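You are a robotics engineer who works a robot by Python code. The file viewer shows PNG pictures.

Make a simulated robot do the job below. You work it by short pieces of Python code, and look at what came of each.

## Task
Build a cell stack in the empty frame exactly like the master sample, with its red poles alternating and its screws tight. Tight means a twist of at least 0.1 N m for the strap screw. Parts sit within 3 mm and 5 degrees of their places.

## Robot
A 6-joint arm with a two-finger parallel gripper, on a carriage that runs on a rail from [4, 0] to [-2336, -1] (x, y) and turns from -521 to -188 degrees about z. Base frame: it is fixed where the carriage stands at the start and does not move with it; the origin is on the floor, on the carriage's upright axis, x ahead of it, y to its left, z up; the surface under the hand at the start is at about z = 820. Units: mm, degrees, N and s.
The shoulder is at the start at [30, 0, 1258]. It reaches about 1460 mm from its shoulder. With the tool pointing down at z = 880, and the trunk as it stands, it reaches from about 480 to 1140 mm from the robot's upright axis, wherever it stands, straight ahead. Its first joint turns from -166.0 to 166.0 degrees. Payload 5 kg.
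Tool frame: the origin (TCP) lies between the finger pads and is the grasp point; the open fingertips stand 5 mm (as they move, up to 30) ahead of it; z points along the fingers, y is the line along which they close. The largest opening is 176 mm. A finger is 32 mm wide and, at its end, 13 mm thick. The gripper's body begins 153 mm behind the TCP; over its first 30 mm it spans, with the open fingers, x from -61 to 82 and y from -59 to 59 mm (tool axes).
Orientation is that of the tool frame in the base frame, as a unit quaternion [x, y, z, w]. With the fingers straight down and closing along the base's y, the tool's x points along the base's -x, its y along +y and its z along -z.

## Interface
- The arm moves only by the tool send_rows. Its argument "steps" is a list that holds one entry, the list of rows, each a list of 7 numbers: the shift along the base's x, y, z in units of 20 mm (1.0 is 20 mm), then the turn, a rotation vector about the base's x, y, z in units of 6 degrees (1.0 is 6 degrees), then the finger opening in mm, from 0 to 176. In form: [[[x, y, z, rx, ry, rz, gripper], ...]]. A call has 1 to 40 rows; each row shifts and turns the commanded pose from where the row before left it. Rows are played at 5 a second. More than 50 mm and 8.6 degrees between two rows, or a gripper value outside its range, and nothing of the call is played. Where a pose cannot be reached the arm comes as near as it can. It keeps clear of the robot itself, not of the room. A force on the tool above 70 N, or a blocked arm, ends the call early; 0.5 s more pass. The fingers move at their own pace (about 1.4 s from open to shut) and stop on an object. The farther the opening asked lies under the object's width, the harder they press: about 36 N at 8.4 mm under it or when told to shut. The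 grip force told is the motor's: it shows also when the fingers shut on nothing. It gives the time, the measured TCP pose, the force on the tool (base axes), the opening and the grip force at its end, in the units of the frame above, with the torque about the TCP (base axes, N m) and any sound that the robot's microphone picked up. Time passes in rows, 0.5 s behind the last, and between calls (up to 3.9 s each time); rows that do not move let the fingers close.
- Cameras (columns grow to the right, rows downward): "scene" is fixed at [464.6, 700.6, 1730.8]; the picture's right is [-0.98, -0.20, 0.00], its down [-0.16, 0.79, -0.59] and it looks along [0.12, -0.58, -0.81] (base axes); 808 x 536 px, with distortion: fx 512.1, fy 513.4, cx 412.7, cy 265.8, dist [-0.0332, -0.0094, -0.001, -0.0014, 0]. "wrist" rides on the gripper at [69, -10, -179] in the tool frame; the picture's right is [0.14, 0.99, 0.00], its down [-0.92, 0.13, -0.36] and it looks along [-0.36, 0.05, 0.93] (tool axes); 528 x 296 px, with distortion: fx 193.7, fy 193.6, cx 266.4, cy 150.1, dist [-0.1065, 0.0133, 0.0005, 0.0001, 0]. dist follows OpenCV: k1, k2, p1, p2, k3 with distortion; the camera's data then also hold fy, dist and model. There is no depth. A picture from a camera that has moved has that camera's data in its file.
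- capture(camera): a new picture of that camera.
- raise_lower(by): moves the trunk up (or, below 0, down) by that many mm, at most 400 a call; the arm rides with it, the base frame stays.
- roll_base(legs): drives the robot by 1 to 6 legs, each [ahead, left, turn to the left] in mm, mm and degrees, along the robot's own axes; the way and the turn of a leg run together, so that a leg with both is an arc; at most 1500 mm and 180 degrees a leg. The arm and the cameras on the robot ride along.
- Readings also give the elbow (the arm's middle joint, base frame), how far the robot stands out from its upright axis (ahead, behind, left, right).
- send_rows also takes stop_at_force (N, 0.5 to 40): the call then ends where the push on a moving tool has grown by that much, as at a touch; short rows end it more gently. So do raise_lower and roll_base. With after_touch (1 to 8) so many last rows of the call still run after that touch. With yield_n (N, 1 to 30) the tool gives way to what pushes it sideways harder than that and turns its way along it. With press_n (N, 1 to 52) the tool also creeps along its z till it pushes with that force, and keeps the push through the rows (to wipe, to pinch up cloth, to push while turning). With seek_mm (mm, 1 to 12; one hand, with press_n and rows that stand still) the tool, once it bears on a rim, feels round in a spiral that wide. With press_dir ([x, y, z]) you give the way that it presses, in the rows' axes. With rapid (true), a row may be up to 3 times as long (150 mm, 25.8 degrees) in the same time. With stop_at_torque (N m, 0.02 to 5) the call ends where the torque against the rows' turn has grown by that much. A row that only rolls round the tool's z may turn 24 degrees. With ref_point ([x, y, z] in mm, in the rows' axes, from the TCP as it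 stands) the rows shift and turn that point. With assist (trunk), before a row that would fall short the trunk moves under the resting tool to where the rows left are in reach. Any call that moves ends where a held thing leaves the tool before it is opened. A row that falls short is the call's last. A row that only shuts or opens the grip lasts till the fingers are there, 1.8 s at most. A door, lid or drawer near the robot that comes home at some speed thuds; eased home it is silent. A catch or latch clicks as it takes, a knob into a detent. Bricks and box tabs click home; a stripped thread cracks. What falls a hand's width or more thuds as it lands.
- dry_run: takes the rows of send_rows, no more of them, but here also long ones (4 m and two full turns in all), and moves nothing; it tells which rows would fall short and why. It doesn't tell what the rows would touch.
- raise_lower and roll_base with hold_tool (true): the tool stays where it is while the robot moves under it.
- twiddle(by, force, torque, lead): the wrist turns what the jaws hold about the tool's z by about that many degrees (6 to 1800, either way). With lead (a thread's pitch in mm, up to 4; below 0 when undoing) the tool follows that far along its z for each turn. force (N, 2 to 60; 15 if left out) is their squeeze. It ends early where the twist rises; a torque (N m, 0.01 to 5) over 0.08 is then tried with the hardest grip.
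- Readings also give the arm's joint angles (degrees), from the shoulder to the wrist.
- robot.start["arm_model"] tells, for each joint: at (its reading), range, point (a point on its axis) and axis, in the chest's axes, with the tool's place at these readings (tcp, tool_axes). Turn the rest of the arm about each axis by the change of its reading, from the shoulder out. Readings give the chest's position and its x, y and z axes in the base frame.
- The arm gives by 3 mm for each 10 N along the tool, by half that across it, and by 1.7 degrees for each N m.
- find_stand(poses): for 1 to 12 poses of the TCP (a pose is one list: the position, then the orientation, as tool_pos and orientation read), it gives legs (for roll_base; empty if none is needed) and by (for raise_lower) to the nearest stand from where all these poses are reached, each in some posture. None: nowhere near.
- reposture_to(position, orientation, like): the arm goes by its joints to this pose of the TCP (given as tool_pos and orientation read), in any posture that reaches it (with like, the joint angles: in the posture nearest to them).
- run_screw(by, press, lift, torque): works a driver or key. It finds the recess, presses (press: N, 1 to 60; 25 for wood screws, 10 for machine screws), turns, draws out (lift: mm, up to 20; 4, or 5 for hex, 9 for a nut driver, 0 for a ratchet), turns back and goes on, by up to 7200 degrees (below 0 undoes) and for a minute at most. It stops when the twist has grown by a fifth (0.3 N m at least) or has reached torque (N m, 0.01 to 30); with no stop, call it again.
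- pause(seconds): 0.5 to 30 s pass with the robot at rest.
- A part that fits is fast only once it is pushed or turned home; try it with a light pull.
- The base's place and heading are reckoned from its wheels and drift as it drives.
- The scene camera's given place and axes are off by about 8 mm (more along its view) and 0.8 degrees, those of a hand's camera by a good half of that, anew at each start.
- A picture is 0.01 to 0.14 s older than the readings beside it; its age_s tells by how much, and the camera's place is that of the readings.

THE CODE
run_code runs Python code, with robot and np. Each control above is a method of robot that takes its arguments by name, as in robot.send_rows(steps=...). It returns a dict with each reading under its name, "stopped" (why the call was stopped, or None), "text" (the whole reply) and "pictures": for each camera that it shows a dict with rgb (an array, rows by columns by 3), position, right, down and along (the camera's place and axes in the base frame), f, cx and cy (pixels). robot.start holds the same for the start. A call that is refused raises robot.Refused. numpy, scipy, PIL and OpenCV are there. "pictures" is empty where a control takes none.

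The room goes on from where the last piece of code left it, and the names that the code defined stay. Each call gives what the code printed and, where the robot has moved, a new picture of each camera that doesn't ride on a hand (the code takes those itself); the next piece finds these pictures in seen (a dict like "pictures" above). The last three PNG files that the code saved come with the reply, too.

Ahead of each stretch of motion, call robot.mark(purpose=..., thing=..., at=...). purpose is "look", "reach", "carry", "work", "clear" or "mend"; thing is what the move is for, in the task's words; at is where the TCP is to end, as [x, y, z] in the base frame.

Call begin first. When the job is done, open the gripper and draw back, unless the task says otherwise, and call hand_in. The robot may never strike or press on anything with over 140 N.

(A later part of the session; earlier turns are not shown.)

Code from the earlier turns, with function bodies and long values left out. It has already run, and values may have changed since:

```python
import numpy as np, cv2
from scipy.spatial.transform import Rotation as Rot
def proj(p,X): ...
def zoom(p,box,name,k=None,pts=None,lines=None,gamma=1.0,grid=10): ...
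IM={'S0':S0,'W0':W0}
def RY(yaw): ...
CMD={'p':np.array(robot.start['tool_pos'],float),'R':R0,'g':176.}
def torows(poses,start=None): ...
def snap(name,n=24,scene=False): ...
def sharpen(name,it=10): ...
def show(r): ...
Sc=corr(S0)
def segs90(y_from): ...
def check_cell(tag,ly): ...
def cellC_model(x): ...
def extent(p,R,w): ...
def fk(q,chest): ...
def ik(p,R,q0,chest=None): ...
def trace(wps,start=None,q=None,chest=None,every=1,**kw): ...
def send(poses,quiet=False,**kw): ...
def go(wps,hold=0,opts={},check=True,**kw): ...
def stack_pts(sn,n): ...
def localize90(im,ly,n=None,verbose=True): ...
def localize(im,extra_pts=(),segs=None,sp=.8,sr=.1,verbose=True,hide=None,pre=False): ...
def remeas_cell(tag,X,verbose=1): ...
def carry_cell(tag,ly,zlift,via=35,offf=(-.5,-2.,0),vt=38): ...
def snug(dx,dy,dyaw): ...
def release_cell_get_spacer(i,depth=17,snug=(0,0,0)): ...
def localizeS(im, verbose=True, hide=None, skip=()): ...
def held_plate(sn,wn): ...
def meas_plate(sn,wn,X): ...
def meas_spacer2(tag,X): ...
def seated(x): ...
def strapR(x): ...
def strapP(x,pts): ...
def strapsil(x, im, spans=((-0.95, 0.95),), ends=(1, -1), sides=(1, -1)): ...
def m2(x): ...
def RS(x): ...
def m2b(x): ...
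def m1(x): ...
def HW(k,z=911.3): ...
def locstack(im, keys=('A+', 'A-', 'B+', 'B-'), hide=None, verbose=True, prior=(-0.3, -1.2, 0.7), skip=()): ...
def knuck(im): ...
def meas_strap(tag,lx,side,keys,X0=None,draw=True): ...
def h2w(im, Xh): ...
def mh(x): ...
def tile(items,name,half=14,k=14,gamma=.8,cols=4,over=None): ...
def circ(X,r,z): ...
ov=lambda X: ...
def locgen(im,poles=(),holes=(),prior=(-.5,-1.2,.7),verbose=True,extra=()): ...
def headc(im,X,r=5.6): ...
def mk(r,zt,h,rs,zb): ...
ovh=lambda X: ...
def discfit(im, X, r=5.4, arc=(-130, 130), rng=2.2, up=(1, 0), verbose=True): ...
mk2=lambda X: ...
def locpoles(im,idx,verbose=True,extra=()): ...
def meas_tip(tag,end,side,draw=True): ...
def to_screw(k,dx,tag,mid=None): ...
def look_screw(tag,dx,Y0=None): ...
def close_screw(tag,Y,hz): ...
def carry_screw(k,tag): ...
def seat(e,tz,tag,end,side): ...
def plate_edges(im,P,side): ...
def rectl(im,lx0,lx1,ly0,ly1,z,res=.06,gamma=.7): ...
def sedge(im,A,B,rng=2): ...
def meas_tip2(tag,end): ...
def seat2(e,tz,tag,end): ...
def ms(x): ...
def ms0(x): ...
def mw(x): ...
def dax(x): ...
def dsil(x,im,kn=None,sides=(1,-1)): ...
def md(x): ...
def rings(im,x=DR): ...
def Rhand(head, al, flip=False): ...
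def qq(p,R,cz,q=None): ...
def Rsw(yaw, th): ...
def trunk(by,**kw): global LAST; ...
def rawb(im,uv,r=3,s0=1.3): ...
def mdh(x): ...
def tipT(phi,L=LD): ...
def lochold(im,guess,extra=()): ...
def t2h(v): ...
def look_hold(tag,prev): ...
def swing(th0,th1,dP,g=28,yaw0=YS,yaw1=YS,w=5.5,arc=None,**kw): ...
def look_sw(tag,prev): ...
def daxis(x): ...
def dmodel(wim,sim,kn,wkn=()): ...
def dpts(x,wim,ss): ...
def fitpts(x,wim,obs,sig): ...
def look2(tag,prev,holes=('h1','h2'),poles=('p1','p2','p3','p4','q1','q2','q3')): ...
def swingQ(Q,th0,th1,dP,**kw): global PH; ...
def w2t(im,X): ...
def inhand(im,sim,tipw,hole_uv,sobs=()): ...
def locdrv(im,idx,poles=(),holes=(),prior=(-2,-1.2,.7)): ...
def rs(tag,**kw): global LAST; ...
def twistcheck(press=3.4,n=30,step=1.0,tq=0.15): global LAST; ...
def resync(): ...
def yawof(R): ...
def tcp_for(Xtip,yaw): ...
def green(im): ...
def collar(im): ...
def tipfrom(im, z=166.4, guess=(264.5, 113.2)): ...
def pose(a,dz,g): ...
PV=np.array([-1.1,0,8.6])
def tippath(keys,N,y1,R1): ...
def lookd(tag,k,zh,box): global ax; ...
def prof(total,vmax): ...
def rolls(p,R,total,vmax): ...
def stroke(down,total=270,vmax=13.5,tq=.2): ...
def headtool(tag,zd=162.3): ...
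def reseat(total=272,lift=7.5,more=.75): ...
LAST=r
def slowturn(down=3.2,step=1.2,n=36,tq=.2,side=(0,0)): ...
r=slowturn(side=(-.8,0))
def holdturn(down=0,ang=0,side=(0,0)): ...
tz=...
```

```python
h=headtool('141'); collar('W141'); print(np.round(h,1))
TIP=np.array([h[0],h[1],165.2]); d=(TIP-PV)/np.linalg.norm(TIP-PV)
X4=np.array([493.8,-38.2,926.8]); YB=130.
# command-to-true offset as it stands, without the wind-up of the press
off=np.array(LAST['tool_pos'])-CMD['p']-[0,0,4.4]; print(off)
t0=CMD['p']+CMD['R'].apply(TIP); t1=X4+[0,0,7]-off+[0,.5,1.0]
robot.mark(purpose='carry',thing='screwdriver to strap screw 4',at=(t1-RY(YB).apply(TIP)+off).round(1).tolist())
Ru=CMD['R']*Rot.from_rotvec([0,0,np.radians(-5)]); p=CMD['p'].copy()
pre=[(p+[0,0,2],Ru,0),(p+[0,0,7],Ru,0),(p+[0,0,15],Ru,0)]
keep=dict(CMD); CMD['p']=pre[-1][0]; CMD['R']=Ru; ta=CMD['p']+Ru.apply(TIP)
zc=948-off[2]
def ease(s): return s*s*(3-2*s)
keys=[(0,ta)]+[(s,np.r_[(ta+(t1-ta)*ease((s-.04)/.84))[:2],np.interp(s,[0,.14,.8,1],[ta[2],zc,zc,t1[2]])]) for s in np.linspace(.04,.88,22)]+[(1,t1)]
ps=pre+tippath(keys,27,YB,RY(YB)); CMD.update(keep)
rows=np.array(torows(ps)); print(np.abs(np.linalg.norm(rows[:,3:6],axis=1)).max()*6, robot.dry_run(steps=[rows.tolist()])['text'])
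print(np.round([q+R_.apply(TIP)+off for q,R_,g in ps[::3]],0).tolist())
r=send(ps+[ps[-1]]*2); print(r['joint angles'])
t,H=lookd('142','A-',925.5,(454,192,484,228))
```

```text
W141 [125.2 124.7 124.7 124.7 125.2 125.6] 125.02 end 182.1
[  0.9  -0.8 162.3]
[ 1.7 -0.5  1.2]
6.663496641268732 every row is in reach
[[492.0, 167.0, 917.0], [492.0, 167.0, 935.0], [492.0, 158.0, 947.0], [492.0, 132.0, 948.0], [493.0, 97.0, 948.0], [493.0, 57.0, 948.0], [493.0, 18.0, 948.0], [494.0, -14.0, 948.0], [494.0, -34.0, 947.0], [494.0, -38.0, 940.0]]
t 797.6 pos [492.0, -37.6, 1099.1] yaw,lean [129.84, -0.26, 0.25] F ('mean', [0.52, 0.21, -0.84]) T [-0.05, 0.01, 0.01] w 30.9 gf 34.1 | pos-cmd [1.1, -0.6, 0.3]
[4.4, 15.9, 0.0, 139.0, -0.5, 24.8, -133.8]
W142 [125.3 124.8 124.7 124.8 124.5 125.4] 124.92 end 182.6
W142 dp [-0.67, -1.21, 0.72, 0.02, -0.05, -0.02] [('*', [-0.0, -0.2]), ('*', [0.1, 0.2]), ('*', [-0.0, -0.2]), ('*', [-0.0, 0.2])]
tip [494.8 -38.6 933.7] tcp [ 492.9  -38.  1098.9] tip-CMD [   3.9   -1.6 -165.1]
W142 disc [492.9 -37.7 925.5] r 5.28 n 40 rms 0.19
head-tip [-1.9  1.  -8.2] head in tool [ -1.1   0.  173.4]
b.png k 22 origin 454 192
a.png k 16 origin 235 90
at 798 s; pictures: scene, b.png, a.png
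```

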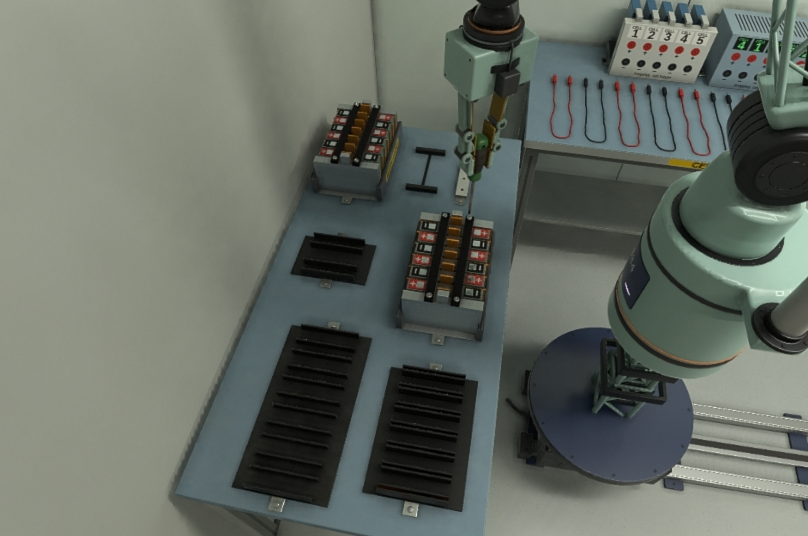

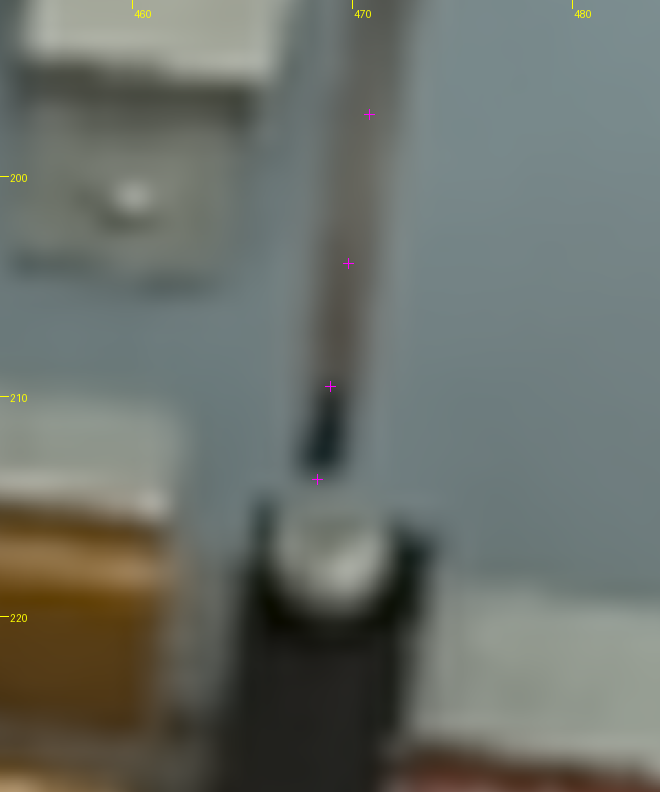

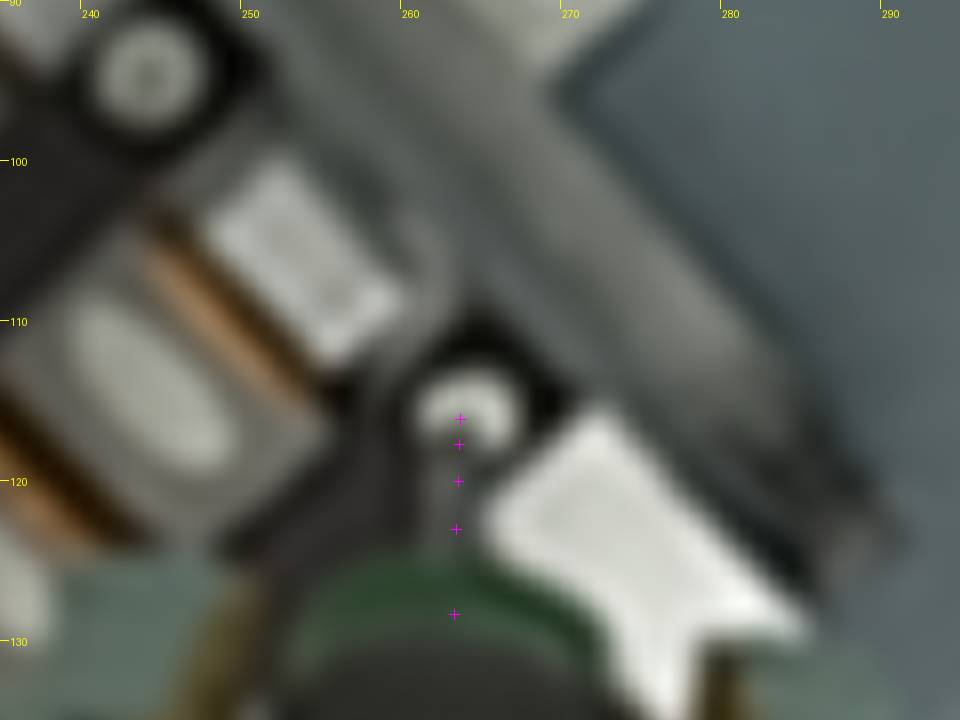

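```python
robot.mark(purpose='work',thing='strap screw 4',at=[490.5,-37,1089])
r=go([(CMD['p']+[-1.7,.8,-3.5],None,0,0,6)],hold=2)
t,H=lookd('143','A-',925.5,(454,192,484,228))
e=(H-t)[:2]; print(e)
if np.hypot(*e)<1.3:
    r=send([(CMD['p'].copy(),CMD['R'],0)]*8,press_n=7,press_dir=[0,0,-1]); print(r['force'])
    t,H=lookd('144','A-',925.5,(454,192,484,228))
```

```text
t 798.5 pos [489.2, -34.8, 1095.9] yaw,lean [130.2, -0.37, 0.3] F ('mean', [0.1, 0.14, -1.15]) T [0.01, 0.03, 0.01] w 30.9 gf 33.8 | pos-cmd [0.0, 1.4, 0.6]
W143 [125.3 124.8 124.6 124.9 124.6 125.4] 124.93 end 182.5
W143 dp [0.27, -1.25, 0.35, 0.02, 0.1, -0.07] [('*', [0.2, -0.2]), ('*', [-0.2, -0.2]), ('*', [0.0, 0.0]), ('*', [0.2, 0.2]), ('*', [-0.1, 0.1])]
tip [492.7 -38.  930.9] tcp [ 490.9  -37.1 1096.1] tip-CMD [   3.5   -1.7 -164.4]
W143 disc [493.2 -38.5 925.5] r 5.29 n 40 rms 0.19
head-tip [ 0.5 -0.6 -5.4] head in tool [  1.6  -0.8 170.7]
b.png k 22 origin 454 192
a.png k 16 origin 235 90
[ 0.5 -0.6]
t 800.3 pos [491.5, -36.2, 1089.7] yaw,lean [130.2, -0.42, 0.19] F ('mean', [0.11, -0.33, 2.15]) T [0.01, 0.01, 0.03] w 30.9 gf 33.6 | pos-cmd [3.5, -0.3, 2.0]
[-0.3, -0.2, 5.2]
W144 [125.3 124.9 124.6 124.8 125.  125.4] 125.0 end 182.6
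W144 dp [-0.73, -1.17, 0.71, 0.02, -0.05, -0.03] [('*', [-0.0, -0.3]), ('*', [0.0, 0.2]), ('*', [0.0, 0.1]), ('*', [-0.0, -0.0]), ('*', [0.0, 0.0])]
tip [493.4 -38.5 923.9] tcp [ 491.5  -37.7 1089.1] tip-CMD [   5.4   -2.6 -163.8]
W144 disc [493.1 -38.4 925.5] r 5.43 n 40 rms 0.35
head-tip [-0.2  0.1  1.6] head in tool [  0.7  -0.7 163.6]
b.png k 22 origin 454 192
a.png k 16 origin 235 90
at 800 s; pictures: scene, b.png, a.png
```

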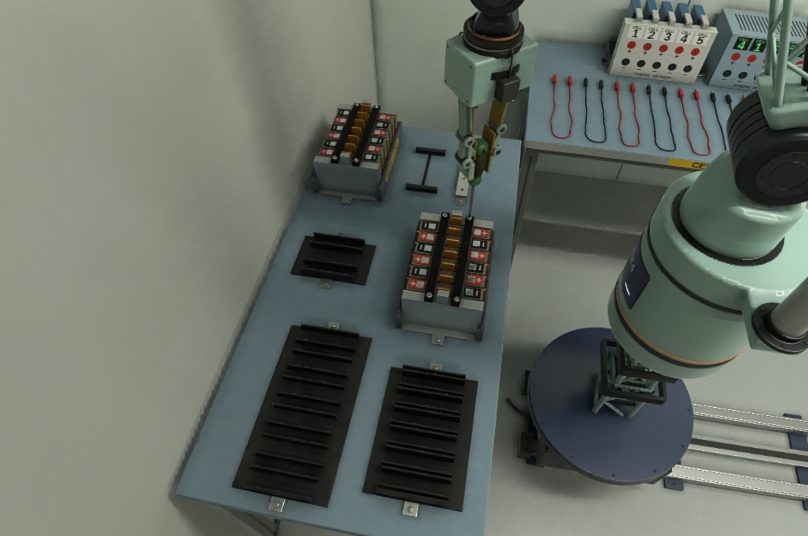

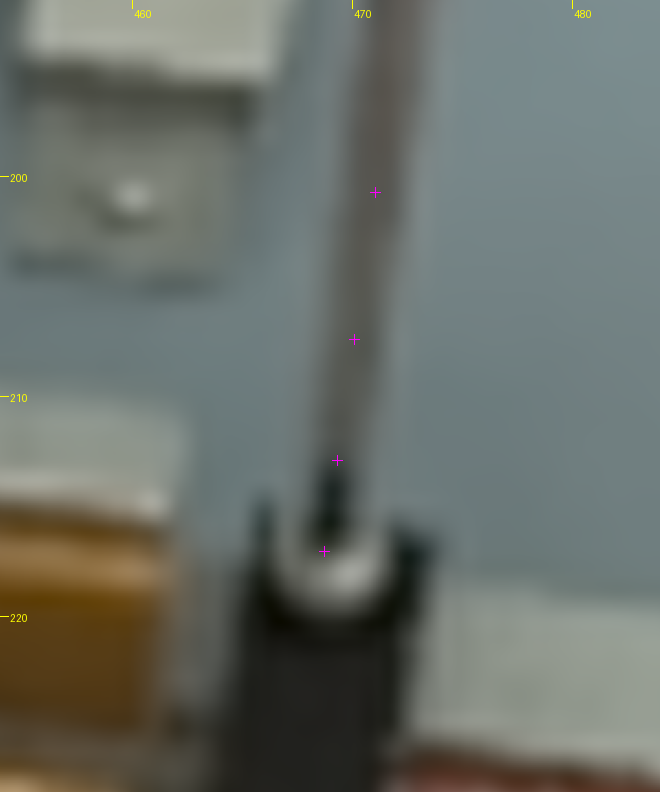

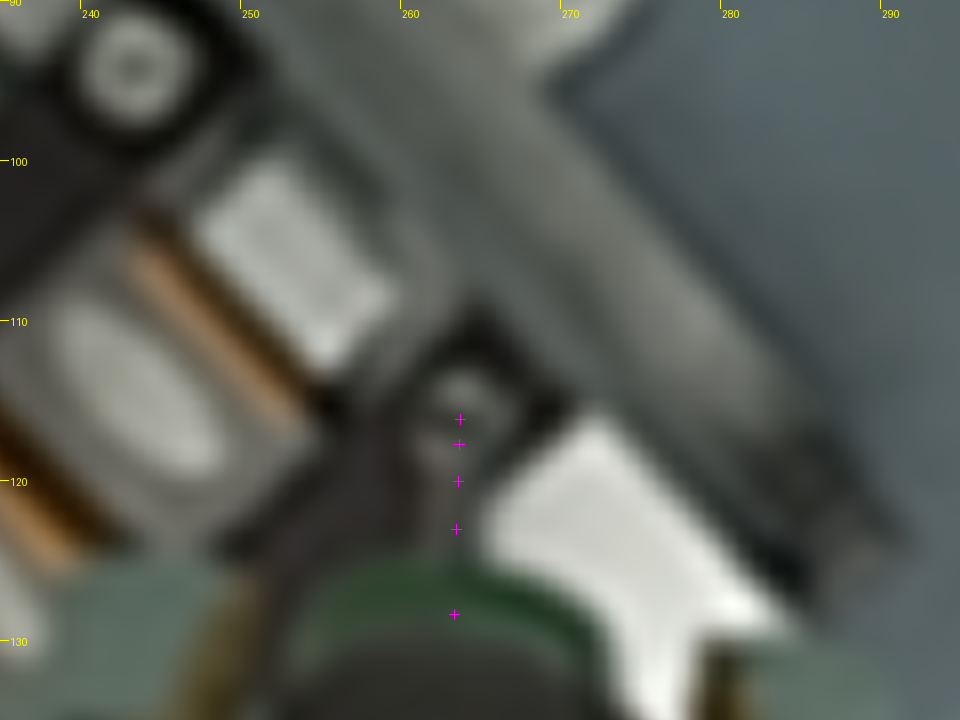

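```python
robot.mark(purpose='work',thing='strap screw 4',at=[492,-36,1089])
def stroke(down,total=270,vmax=13.5,tq=.2,side=(0,0)):
    q0=LAST['joint angles'][6]; p=CMD['p']+[side[0],side[1],-down]; R=CMD['R']
    ps=([(p,R,0)] if down else [])+rolls(p,R,total,vmax)
    r=send(ps,stop_at_torque=tq,quiet=True); show(r); print('   turned',round(r['joint angles'][6]-q0,1),'q7',r['joint angles'][6],'F',r['force']); return r
r=stroke(1.8,272,10,.17,side=(.8,.1))
t,H=lookd('145','A-',924.8,(454,192,484,228))
```

```text
t 807.0 pos [490.5, -36.6, 1089.2] yaw,lean [-141.57, -0.7, 0.61] F [0.7, -0.9, 10.4] T [-0.03, -0.03, 0.05] w 30.9 gf 33.7 | pos-cmd [1.7, -0.8, 3.3]
   turned 272.7 q7 138.8 F [0.7, -0.9, 10.4]
W145 [125.1 124.7 124.5 124.9 125.2 125.6] 125.0 end 182.4
W145 dp [0.0, -1.41, 0.69, 0.09, 0.15, -0.1] [('*', [0.4, 0.3]), ('*', [0.3, 0.5]), ('*', [0.2, -0.1]), ('*', [-0.1, -0.2]), ('*', [0.2, -0.1]), ('*', [-0.2, -0.0]), ('*', [0.0, -0.3]), ('*', [-0.1, 0.1]), ('*', [-0.1, -0.2]), ('*', [-0.3, 0.1])]
tip [493.9 -37.5 923.2] tcp [ 492.6  -36.7 1088.4] tip-CMD [   5.1   -1.7 -162.7]
W145 disc [493.3 -38.  924.8] r 5.41 n 40 rms 0.11
head-tip [-0.6 -0.5  1.6] head in tool [  0.1  -0.8 163.6]
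b.png k 22 origin 454 192
a.png k 16 origin 235 90
at 807 s; pictures: scene, b.png, a.png
```

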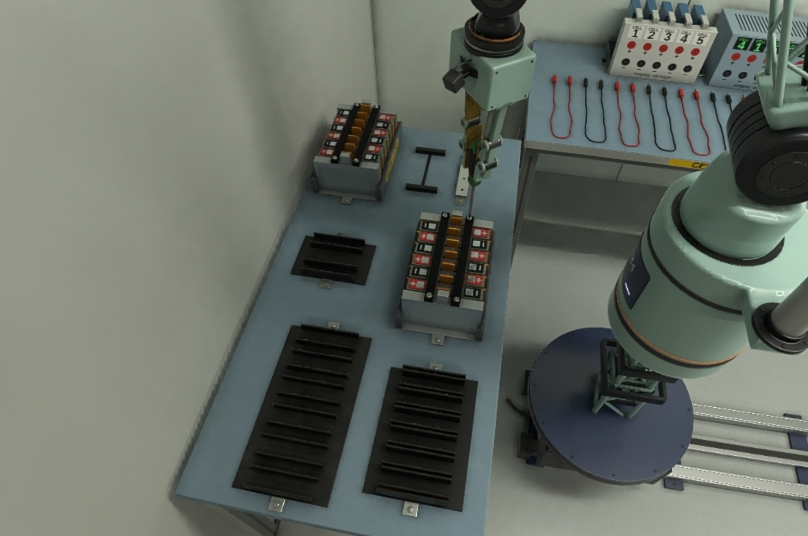

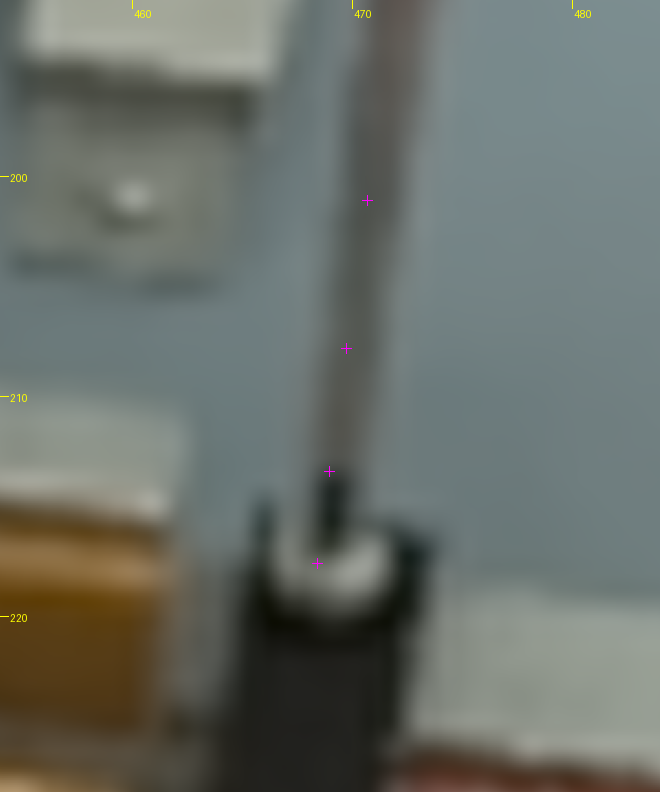

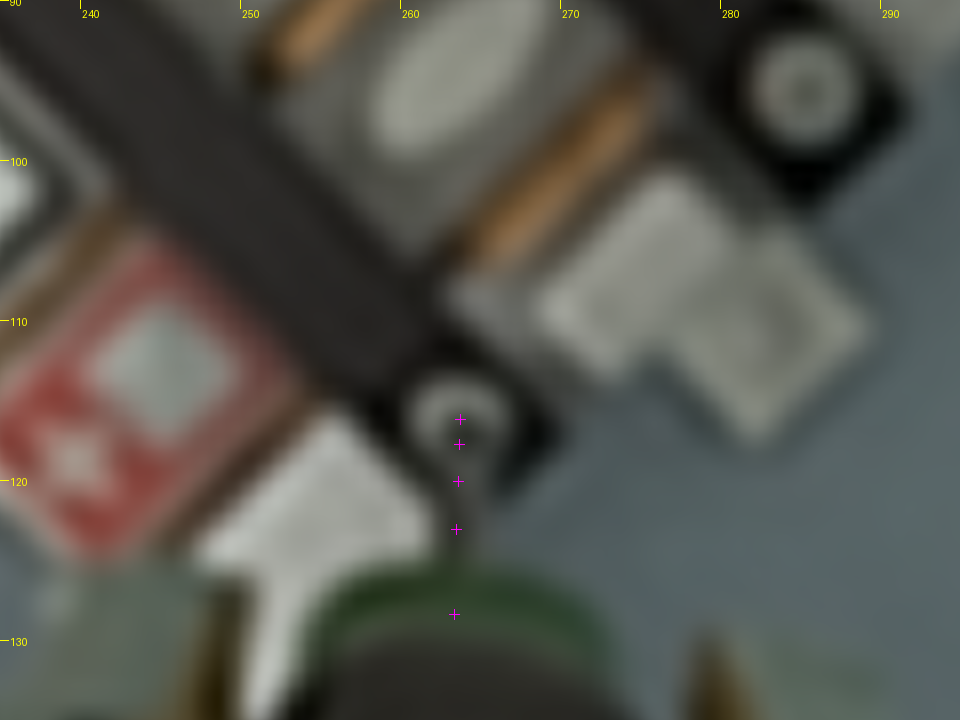

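```python
robot.mark(purpose='work',thing='strap screw 4',at=[491.5,-36.5,1085])
n=146; tot=272
def drive(maxn):
    global n,tot
    for i in range(maxn):
        z0=LAST['tool_pos'][2]; more=float(np.clip((12-LAST['force'][2])*.3,0,1.6))
        r=reseat(more=more); h=headtool(str(n)); n+=1; print('   head in tool',np.round(h,1))
        if r['stopped'] or abs(r['tool_pos'][2]-z0)>1.3 or np.hypot(*h[:2])>2.2: print('check'); return
        q0=r['joint angles'][6]; r=stroke(0,272,13.5 if r['tool_pos'][2]>1086.5 else 7.3,.17); tot+=r['joint angles'][6]-q0
        if r['stopped']: return
drive(3)
t,H=lookd(str(n),'A-',922.8,(454,192,484,228)); n+=1; print(n,tot)
```

```text
t 812.1 pos [492.3, -35.9, 1088.5] yaw,lean [129.95, -0.05, -0.1] F ('mean', [-0.67, 0.29, 12.16]) T [0.05, 0.13, 0.0] w 30.9 gf 34.0 | pos-cmd [3.5, -0.1, 3.1]
   head in tool [  1.9   0.4 162.3]
t 817.3 pos [493.2, -35.5, 1087.7] yaw,lean [-141.94, -0.12, 0.69] F [-0.2, -0.6, 8.7] T [-0.09, 0.08, 0.01] w 30.9 gf 33.5 | pos-cmd [4.4, 0.3, 2.3]
   turned 274.3 q7 139.8 F [-0.2, -0.6, 8.7]
t 822.1 pos [491.5, -36.6, 1087.7] yaw,lean [129.84, -0.31, 0.15] F ('mean', [-0.26, -0.74, 12.46]) T [-0.07, 0.03, 0.01] w 30.9 gf 33.9 | pos-cmd [2.7, -0.8, 3.3]
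   head in tool [  0.1   0.  162.3]
t 827.1 pos [492.8, -35.0, 1087.4] yaw,lean [-142.08, -0.15, 0.8] F [-0.3, -1.4, 11.6] T [-0.39, 0.09, 0.01] w 30.9 gf 34.0 | pos-cmd [4.0, 0.8, 3.0]
   turned 273.7 q7 139.7 F [-0.3, -1.4, 11.6]
t 832.0 pos [492.5, -37.7, 1086.7] yaw,lean [129.69, -0.42, 0.45] F ('mean', [0.16, -0.77, 8.98]) T [-0.15, -0.06, 0.0] w 30.9 gf 34.2 | pos-cmd [3.7, -1.9, 2.4]
   head in tool [ -0.2  -0.7 162.3]
t 837.1 pos [490.8, -36.3, 1086.3] yaw,lean [-141.93, -0.59, 0.65] F [-0.3, -1.3, 8.4] T [-0.11, -0.12, 0.03] w 30.9 gf 34.0 | pos-cmd [2.0, -0.5, 2.0]
   turned 272.2 q7 139.3 F [-0.3, -1.3, 8.4]
W149 [125.1 124.6 124.3 125.1 125.2 125.7] 125.0 end 182.3
W149 dp [0.88, -1.25, 1.27, 0.0, 0.22, 0.04] [('*', [0.5, 0.3]), ('*', [0.1, 0.4]), ('*', [0.2, -0.2]), ('*', [-0.1, -0.2]), ('*', [0.1, -0.1]), ('*', [-0.1, 0.1]), ('*', [0.0, -0.4]), ('*', [0.0, 0.1]), ('*', [-0.1, -0.2]), ('*', [-0.2, 0.2])]
tip [494.  -37.6 920.9] tcp [ 491.9  -36.5 1086.1] tip-CMD [   5.2   -1.8 -163.4]
W149 disc [492.7 -38.3 922.8] r 5.4 n 40 rms 0.07
head-tip [-1.3 -0.7  1.9] head in tool [ -0.6  -1.  163.3]
b.png k 22 origin 454 192
a.png k 16 origin 235 90
150 1092.2
at 837 s; pictures: scene, b.png, a.png
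```

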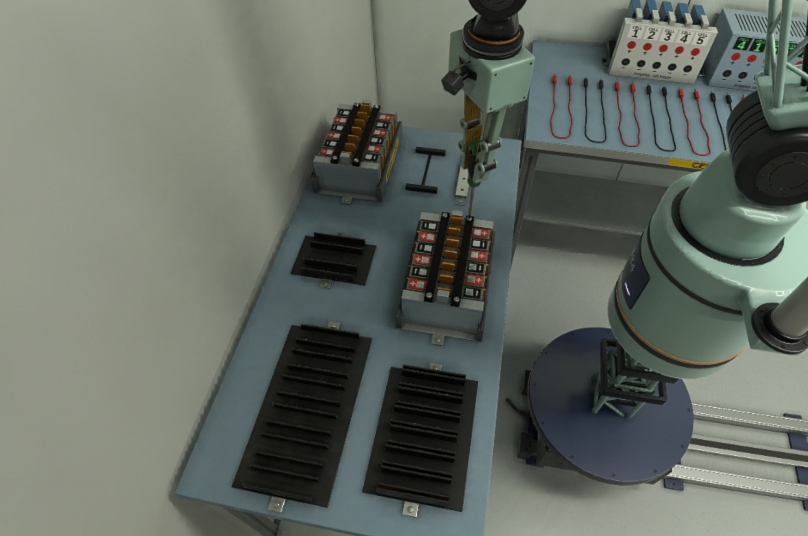

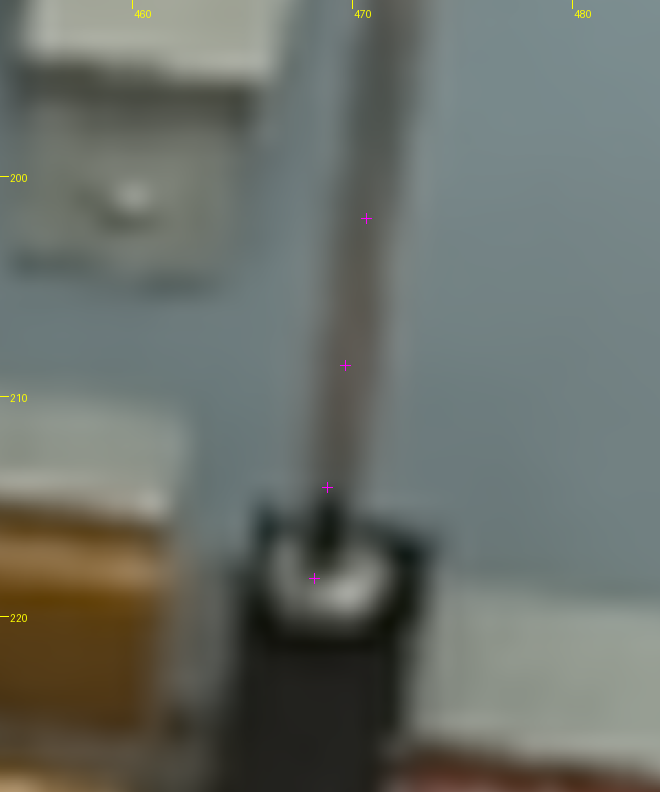

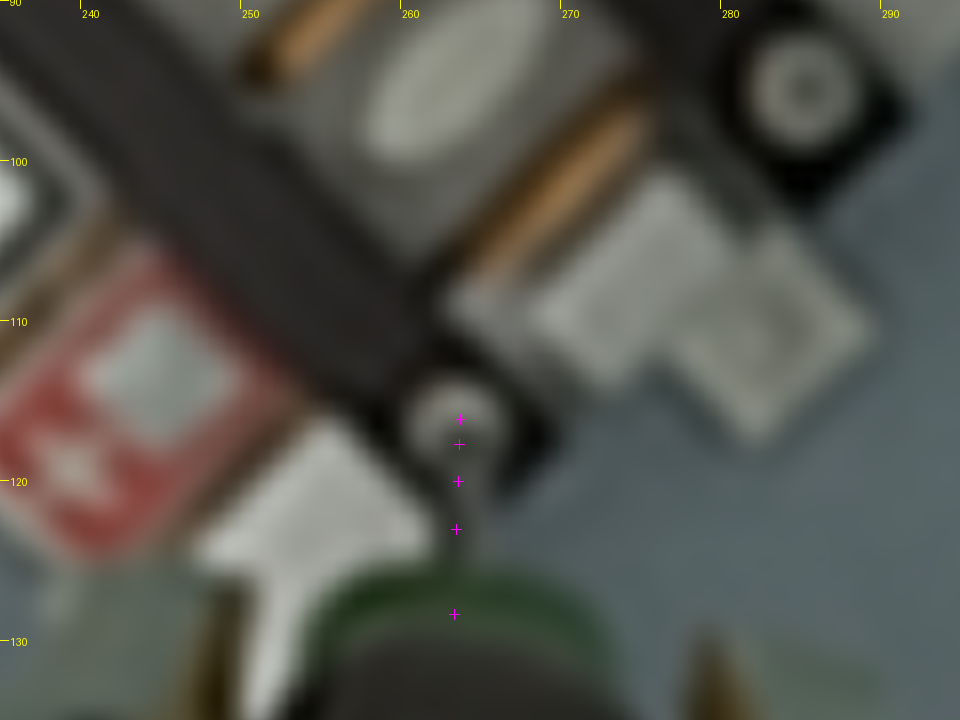

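```python
robot.mark(purpose='work',thing='strap screw 4',at=[491.5,-36.5,1085])
drive(3)
t,H=lookd(str(n),'A-',921.8,(454,192,484,228)); n+=1; print(n,tot)
```

```text
t 842.0 pos [491.7, -37.6, 1087.1] yaw,lean [129.95, -0.16, 0.2] F ('mean', [-0.32, -1.11, 12.27]) T [-0.19, 0.05, -0.01] w 30.9 gf 34.2 | pos-cmd [2.9, -1.8, 3.9]
   head in tool [ -0.3  -0.7 162.3]
t 847.2 pos [493.0, -37.3, 1085.3] yaw,lean [-141.93, -0.15, 0.43] F [-0.6, -1.5, 9.1] T [-0.16, 0.05, 0.05] w 30.9 gf 33.4 | pos-cmd [4.2, -1.5, 2.1]
   turned 272.8 q7 138.9 F [-0.6, -1.5, 9.1]
t 852.0 pos [491.2, -36.5, 1084.9] yaw,lean [129.84, -0.42, 0.19] F ('mean', [0.28, -1.11, 12.1]) T [0.11, -0.07, 0.0] w 30.9 gf 33.9 | pos-cmd [2.4, -0.7, 2.5]
   head in tool [ -0.2  -0.3 162.3]
t 860.6 pos [491.6, -36.8, 1084.7] yaw,lean [-33.46, -0.59, 0.42] F [0.7, -2.6, 0.6] T [-0.92, 0.49, -0.01] w 30.9 gf 34.1 | pos-cmd [3.5, -0.3, 2.0]
  > stopped in row 25: the torque grew by the amount asked; the commanded pose is now the measured one
   turned 164.0 q7 30.1 F [0.7, -2.6, 0.6]
W152 [125.2 124.5 124.6 125.1 125.4 125.8] 125.1 end 182.0
W152 dp [0.38, -0.95, 1.92, -0.05, 0.09, -0.04] [('*', [0.2, -0.0]), ('*', [-0.0, 0.0]), ('*', [0.1, 0.4]), ('*', [-0.0, 0.1]), ('*', [0.0, -0.0]), ('*', [-0.1, -0.1]), ('*', [-0.1, 0.0]), ('*', [0.1, -0.2])]
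tip [493.  -37.8 918.5] tcp [ 491.9  -36.4 1083.7] tip-CMD [   4.9   -1.3 -164.2]
W152 disc [492.7 -38.  921.8] r 5.45 n 40 rms 0.1
head-tip [-0.3 -0.2  3.3] head in tool [  0.9  -1.1 161.9]
b.png k 22 origin 454 192
a.png k 16 origin 235 90
153 1529.0
at 861 s; pictures: scene, b.png, a.png
```

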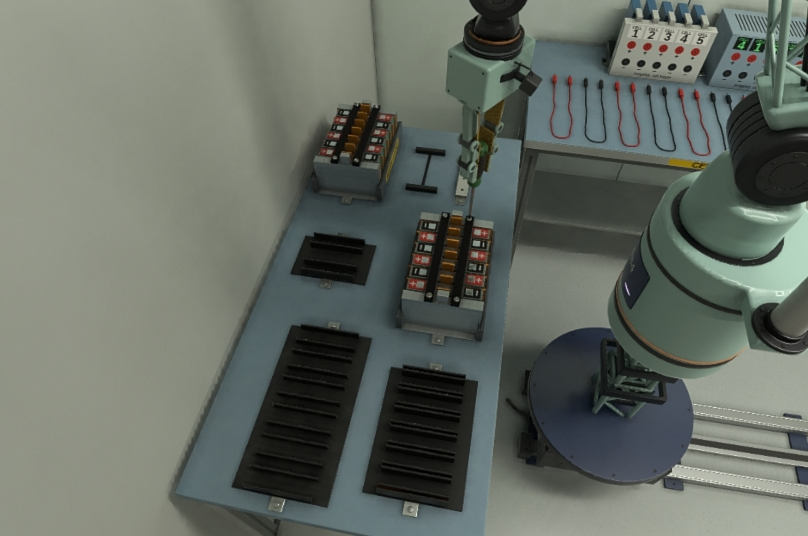

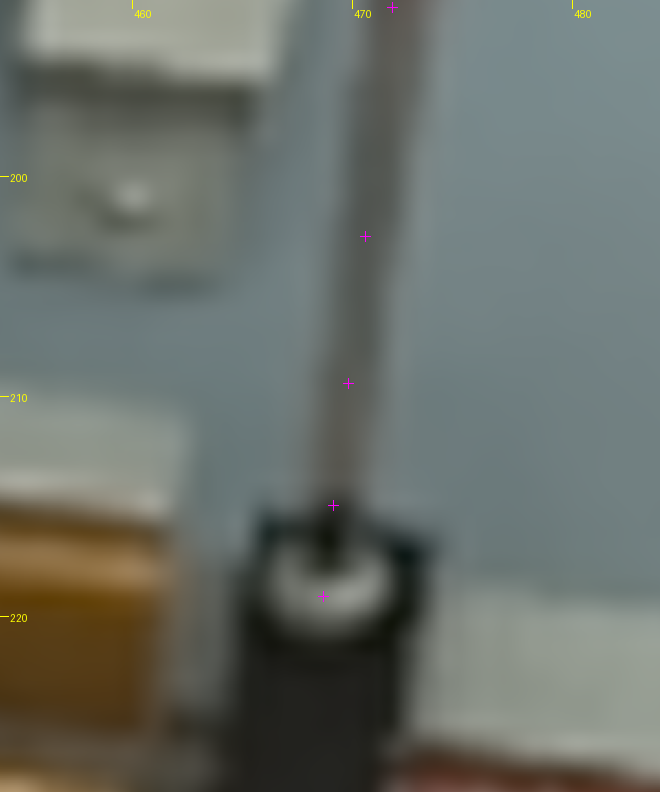

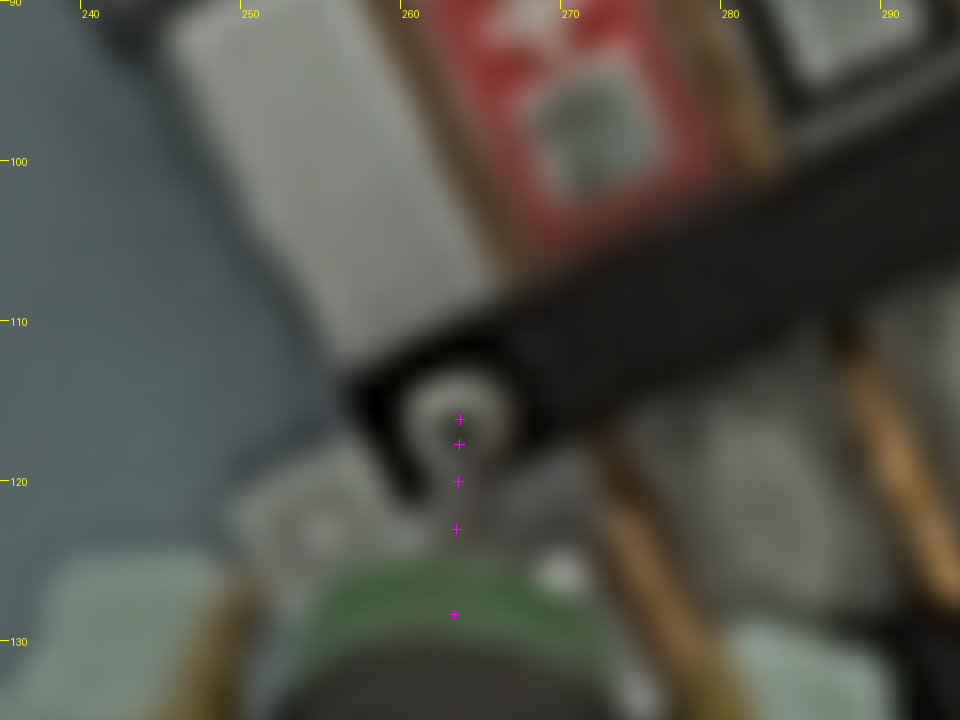

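```python
robot.mark(purpose='work',thing='strap screw 4',at=[491.5,-37,1084])
tz=holdturn(4.4,6)
for i in range(10):
    if tz>.17: break
    tz=holdturn(0,5 if tz<.1 else 4)
```

```text
pos [491.5, -36.8, 1084.6] q7 36.4 F [-0.26, 0.29, 15.42] T [-0.41, 0.13, 0.07] None None
pos [491.5, -36.4, 1084.6] q7 41.6 F [-0.04, -0.84, 12.41] T [0.38, 0.0, 0.16] None None
pos [491.2, -36.6, 1084.6] q7 45.4 F [0.03, 0.66, 14.72] T [-0.35, 0.06, 0.12] None None
pos [491.3, -36.2, 1084.6] q7 49.6 F [0.05, -0.23, 12.01] T [0.14, 0.02, 0.21] None None
at 866 s; pictures: scene
```

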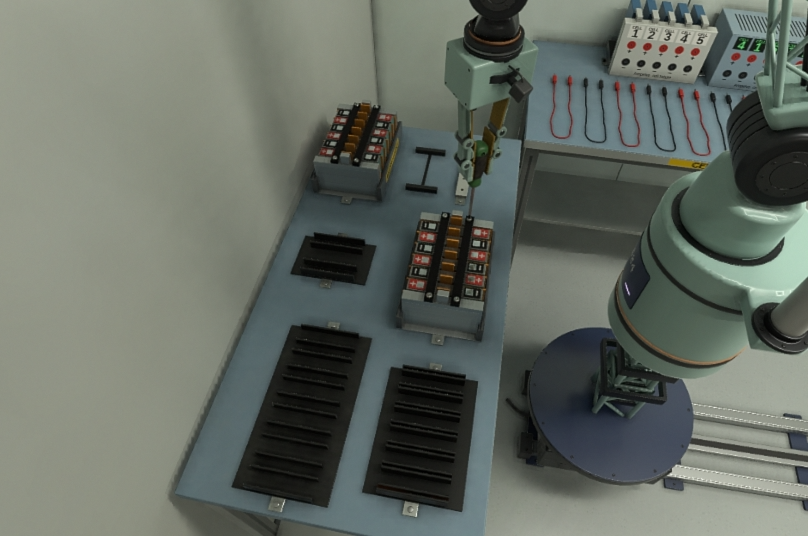

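```python
def twist(k=4):
    global LAST
    v=[]
    for i in range(k):
        r=robot.pause(seconds=.5); LAST=r; v.append(r['torque']+[r['force'][2]])
    v=np.array(v); print(np.round(v,2).tolist(),'mean twist',round(v[:,2].mean(),3)); return v[:,2].mean()
tz=twist(4)
```

```text
[[0.33, -0.04, 0.18, 11.4], [-0.38, 0.16, 0.14, 13.0], [0.34, -0.05, 0.21, 12.0], [-0.37, 0.14, 0.09, 11.4]] mean twist 0.155
at 868 s; pictures: scene
```

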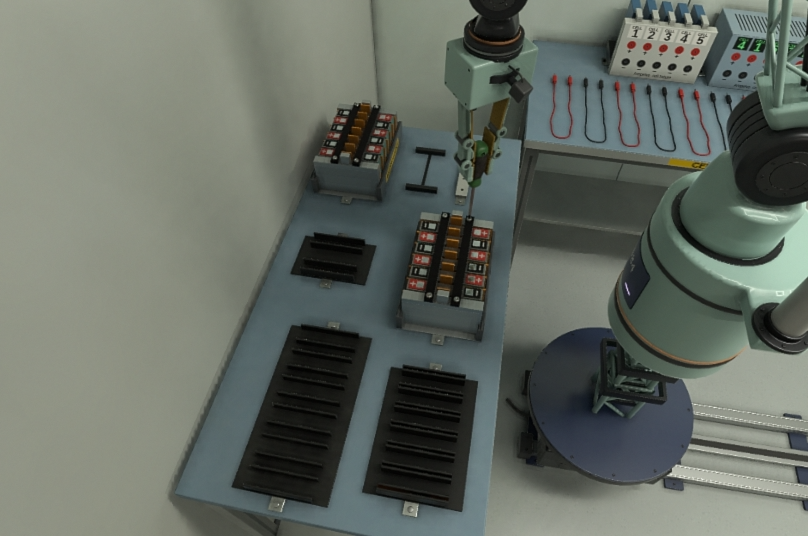

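```python
robot.mark(purpose='work',thing='strap screw 4',at=[491.5,-36.5,1084])
holdturn(.5,10); tz=twist(2); h=headtool('153'); print(np.round(h,1)); collar('W153')
```

```text
pos [491.7, -37.0, 1084.9] q7 59.3 F [-0.64, -0.09, 12.24] T [0.27, -0.02, 0.22] None None
[[-0.33, 0.09, 0.13, 12.2], [0.32, -0.07, 0.21, 12.2]] mean twist 0.17
[  0.9  -1.  162.3]
W153 [125.3 125.  124.7 125.  125.3 125.5] 125.13 end 182.2
at 871 s; pictures: scene
```

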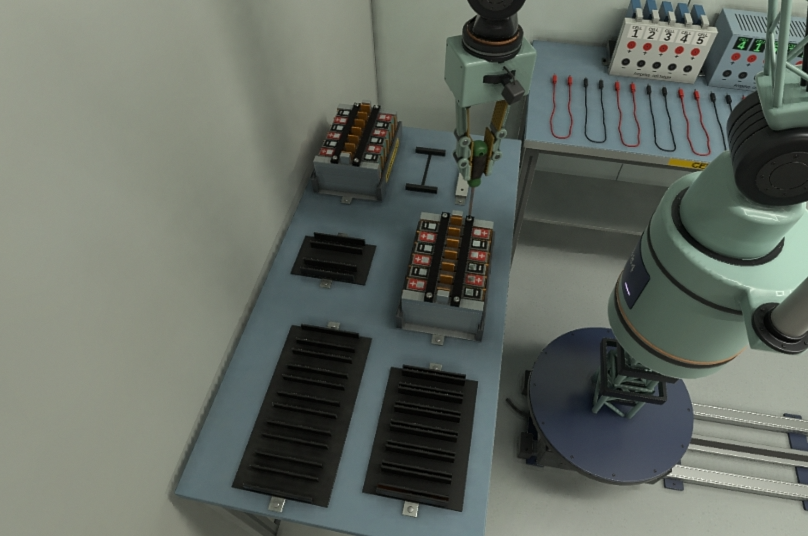

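```python
TIP=np.array([.8,-.6,165.3]); d=(TIP-PV)/np.linalg.norm(TIP-PV)
Ru=CMD['R']*Rot.from_rotvec([0,0,np.radians(-7)]); p=CMD['p'].copy()
t0=p+CMD['R'].apply(TIP); dT=np.array([544.9-493.1,-38.4+38.1,0]); YC=10.
t1=t0+dT+[0,0,3.9+3.6+4.0]      # undo the wind-up, leave the recess, stay 4 mm above
E=(RY(yawof(CMD['R'])).inv()*CMD['R']); R1=RY(YC)
t1=t1+(np.array(Rot.from_quat(LAST['orientation']).apply([0,0,165]))-CMD['R'].apply([0,0,165]))*0
robot.mark(purpose='work',thing='strap screw 1',at=[544.5,-37.5,1092])
pre=[(p+[0,0,2],Ru,0),(p+[0,0,8],Ru,0),(p+[0,0,17],Ru,0)]
keep=dict(CMD); CMD['p']=pre[-1][0]; CMD['R']=Ru; ta=CMD['p']+Ru.apply(TIP); zc=t0[2]+3.9+27
keys=[(0,ta)]+[(s,np.r_[(ta+(t1-ta)*ease((s-.08)/.7))[:2],np.interp(s,[0,.16,.66,1],[ta[2],zc,zc,t1[2]])]) for s in np.linspace(.08,.78,15)]+[(1,t1)]
ps=pre+tippath(keys,12,YC,R1); CMD.update(keep)
rows=np.array(torows(ps)); print(np.abs(np.linalg.norm(rows[:,3:6],axis=1)).max()*6, robot.dry_run(steps=[rows.tolist()])['text'])
print(np.round([q+R_.apply(TIP)-t0+[493.1,-38.1,915] for q,R_,g in ps],0).tolist())
r=send(ps+[ps[-1]]*2); print(r['joint angles'])
t,H=lookd('154','A+',921.5,(430,190,460,226))
```

```text
7.000000000000007 every row is in reach
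[[493.0, -38.0, 917.0], [493.0, -38.0, 923.0], [493.0, -38.0, 932.0], [493.0, -38.0, 939.0], [495.0, -38.0, 945.0], [501.0, -38.0, 946.0], [509.0, -38.0, 946.0], [518.0, -38.0, 946.0], [527.0, -38.0, 946.0], [535.0, -38.0, 946.0], [541.0, -38.0, 945.0], [544.0, -38.0, 941.0], [545.0, -38.0, 936.0], [545.0, -38.0, 931.0], [545.0, -38.0, 927.0]]
t 874.5 pos [543.9, -37.0, 1089.9] yaw,lean [10.1, -0.34, -0.03] F ('mean', [0.02, -0.16, -1.03]) T [-0.02, -0.04, -0.03] w 30.9 gf 33.5 | pos-cmd [2.5, -0.2, 0.6]
[4.1, 19.8, 0.0, 133.5, -0.1, 26.4, -14.1]
W154 [125.2 124.7 124.6 124.9 125.3 125.9] 125.1 end 182.2
W154 dp [-1.07, -1.04, 1.06, 0.01, -0.04, -0.04] [('*', [-0.5, -0.0]), ('*', [0.2, 0.1]), ('*', [-0.3, 0.1]), ('*', [-0.0, -0.2]), ('*', [0.0, 0.1]), ('*', [-0.0, -0.0]), ('*', [0.2, -0.0]), ('*', [0.1, -0.0])]
tip [545.3 -38.  924. ] tcp [ 544.9  -37.3 1089.3] tip-CMD [   3.9   -1.2 -165.3]
W154 disc [545.  -37.8 921.5] r 5.39 n 40 rms 0.15
head-tip [-0.3  0.3 -2.5] head in tool [  1.1  -0.3 167.8]
b.png k 22 origin 430 190
a.png k 16 origin 235 90
at 875 s; pictures: scene, b.png, a.png
```

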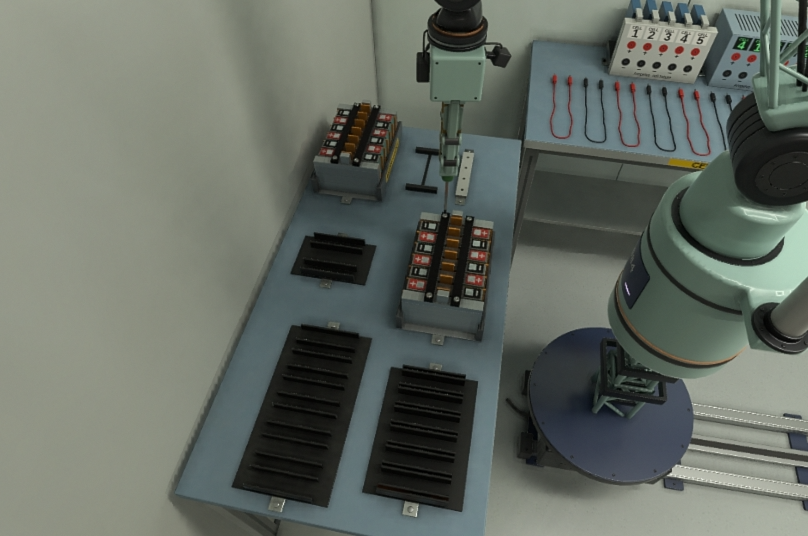

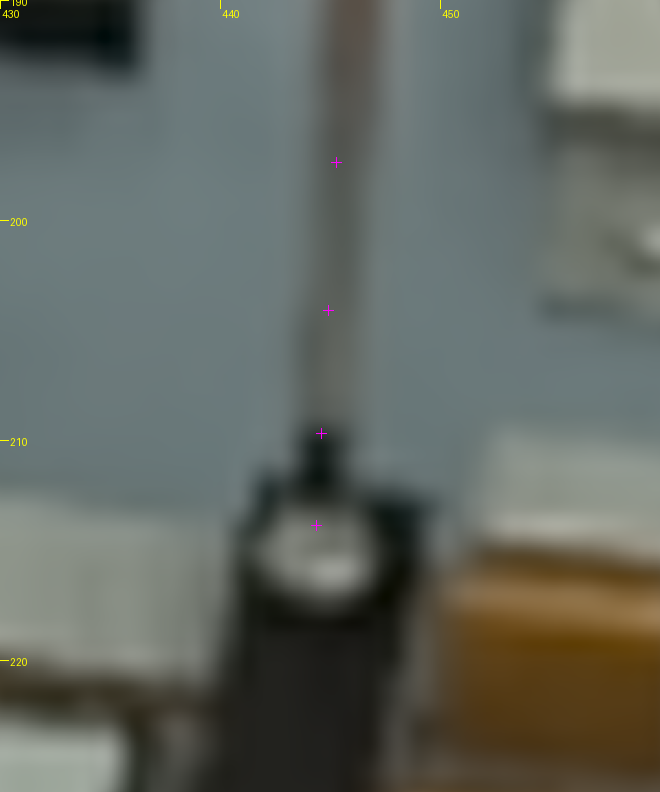

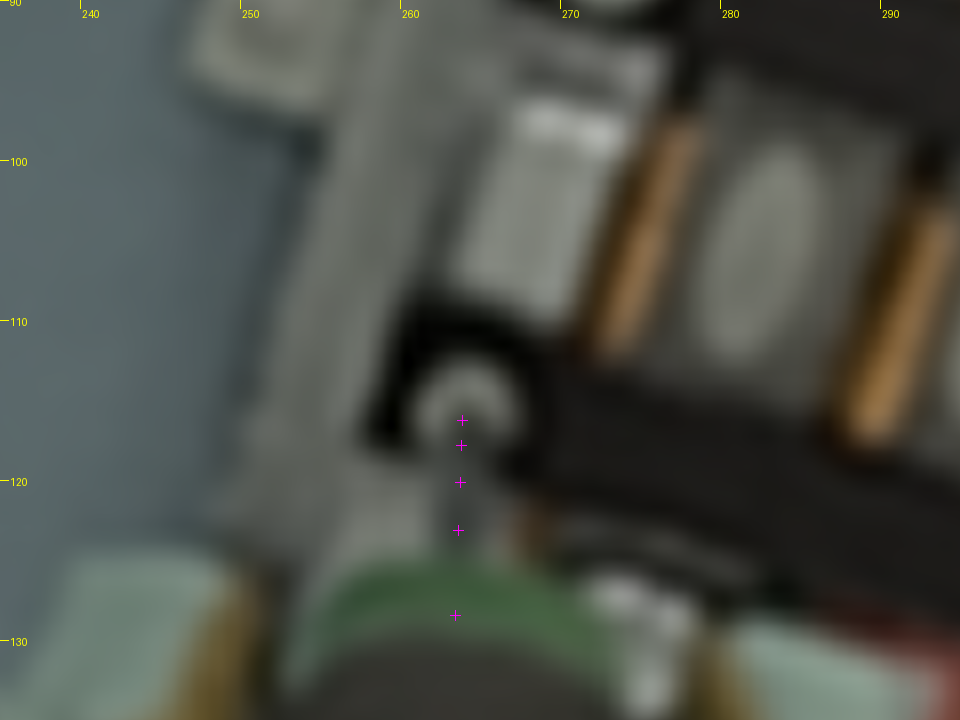

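```python
robot.mark(purpose='work',thing='strap screw 1',at=[544,-37,1084.6])
p=CMD['p'].copy(); b=rolls(p,CMD['R'],-32,11); Rb=b[-1][1]
r=send(b+[(p-[0,0,dz],Rb,0) for dz in(3,6,8.5,9.7,9.7,9.7)]); print(r['force'])
if r['tool_pos'][2]<1086:
    tz=holdturn(0,10)
    for i in range(5):
        if tz>.17: break
        tz=holdturn(0,5)
    tz=twist(2)
```

```text
t 876.8 pos [544.4, -38.6, 1085.0] yaw,lean [41.94, -0.02, -0.25] F ('mean', [-0.93, 0.07, 8.63]) T [0.0, 0.19, -0.05] w 30.9 gf 33.8 | pos-cmd [3.0, -1.8, 5.4]
[-1.9, 0.5, 9.2]
pos [544.2, -38.5, 1085.0] q7 -37.5 F [-0.49, 1.0, 8.11] T [-0.2, 0.08, 0.19] None None
[[0.54, 0.08, 0.24, 7.5], [-0.21, 0.1, 0.17, 7.9]] mean twist 0.205
at 879 s; pictures: scene
```

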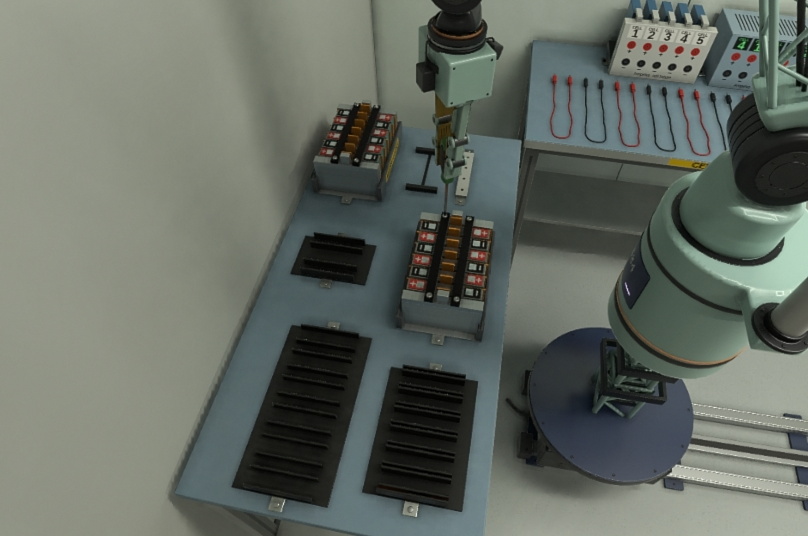

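```python
YD=76.2; TD=np.array([495.9,-130.8,816.3])
off=np.array([3.0,-.8,1.8])
robot.mark(purpose='carry',thing='screwdriver',at=[496,-131,989])
p=CMD['p'].copy(); y0=yawof(CMD['R']); tgt=np.r_[TD[:2]-RY(YD).apply(TIP)[:2]-off[:2],1110]
r=go([(p+[0,0,3],y0+6,0,0,6),(p+[0,0,18],y0+7,0,4,14),(p+[-5,-14,38],y0+14,0,16,24),(tgt,YD,0,0,30)],hold=1,w=6.5)
print(r['joint angles'])
by=-(r['tool_pos'][2]-165.3-816.3-9); print(by)
r=trunk(round(by))
snap('W155',16); snap('S155',32,scene=True); sharpen('W155'); collar('W155')
locgen('W155',poles=('p3','p4','p5','p6','q4','q5','q6'),holes=('h1','h2','h3','h4'),prior=(-1.2,-1.1,.8))
t=h2w('W155',t2h(TIP))[0]; print('tip',np.round(t,1),'tcp-CMD',np.round(h2w('W155',[0,0,0])[0]-CMD['p'],1))
zoom(IM['W155'],(0,0,528,296),'c.png',k=3,grid=50,gamma=.8)
zoom(IM['S155'],(440,150,510,250),'b.png',k=10,gamma=.8,pts=proj(Sc,[t]))
```

```text
t 881.9 pos [496.6, -129.9, 1110.6] yaw,lean [76.28, -0.14, 0.18] F [0.0, 0.7, -0.7] T [-0.07, -0.01, -0.01] w 30.9 gf 33.9 | pos-cmd [4.1, -0.8, 0.6]
[15.5, 16.1, 0.0, 136.0, -0.2, 27.8, -91.6]
-120.0
t 884.0 pos [496.8, -130.0, 992.3] yaw,lean [76.19, -0.16, 0.02] F [0.2, -0.3, -0.7] T [0.0, 0.05, 0.02] w 30.9 gf 33.2 | pos-cmd [4.3, -0.9, 2.3]
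chest [0.4, -0.8, 1107.5] [16.0, 16.0, 0.0, 136.0, -0.0, 28.0, -92.0]
W155 [125.  124.7 124.6 125.  125.1 125.5] 124.98 end 182.6
W155 dp [-2.56, 0.21, -1.45, 0.04, 0.1, 0.13] [('p3', [-0.2, -0.2]), ('p4', [-0.2, 0.1]), ('p5', [-0.1, 0.1]), ('p6', [-0.1, 0.1]), ('q4', [0.1, -0.3]), ('q5', [0.2, -0.1]), ('q6', [0.3, 0.0]), ('h2', [-0.1, -0.1]), ('h3', [-0.0, 0.0]), ('h4', [0.2, 0.1])]
tip [ 498.2 -130.9  828.1] tcp-CMD [ 5.5 -1.   3.4]
c.png k 3 origin 0 0
b.png k 10 origin 440 150
at 884 s; pictures: scene, c.png, b.png
```

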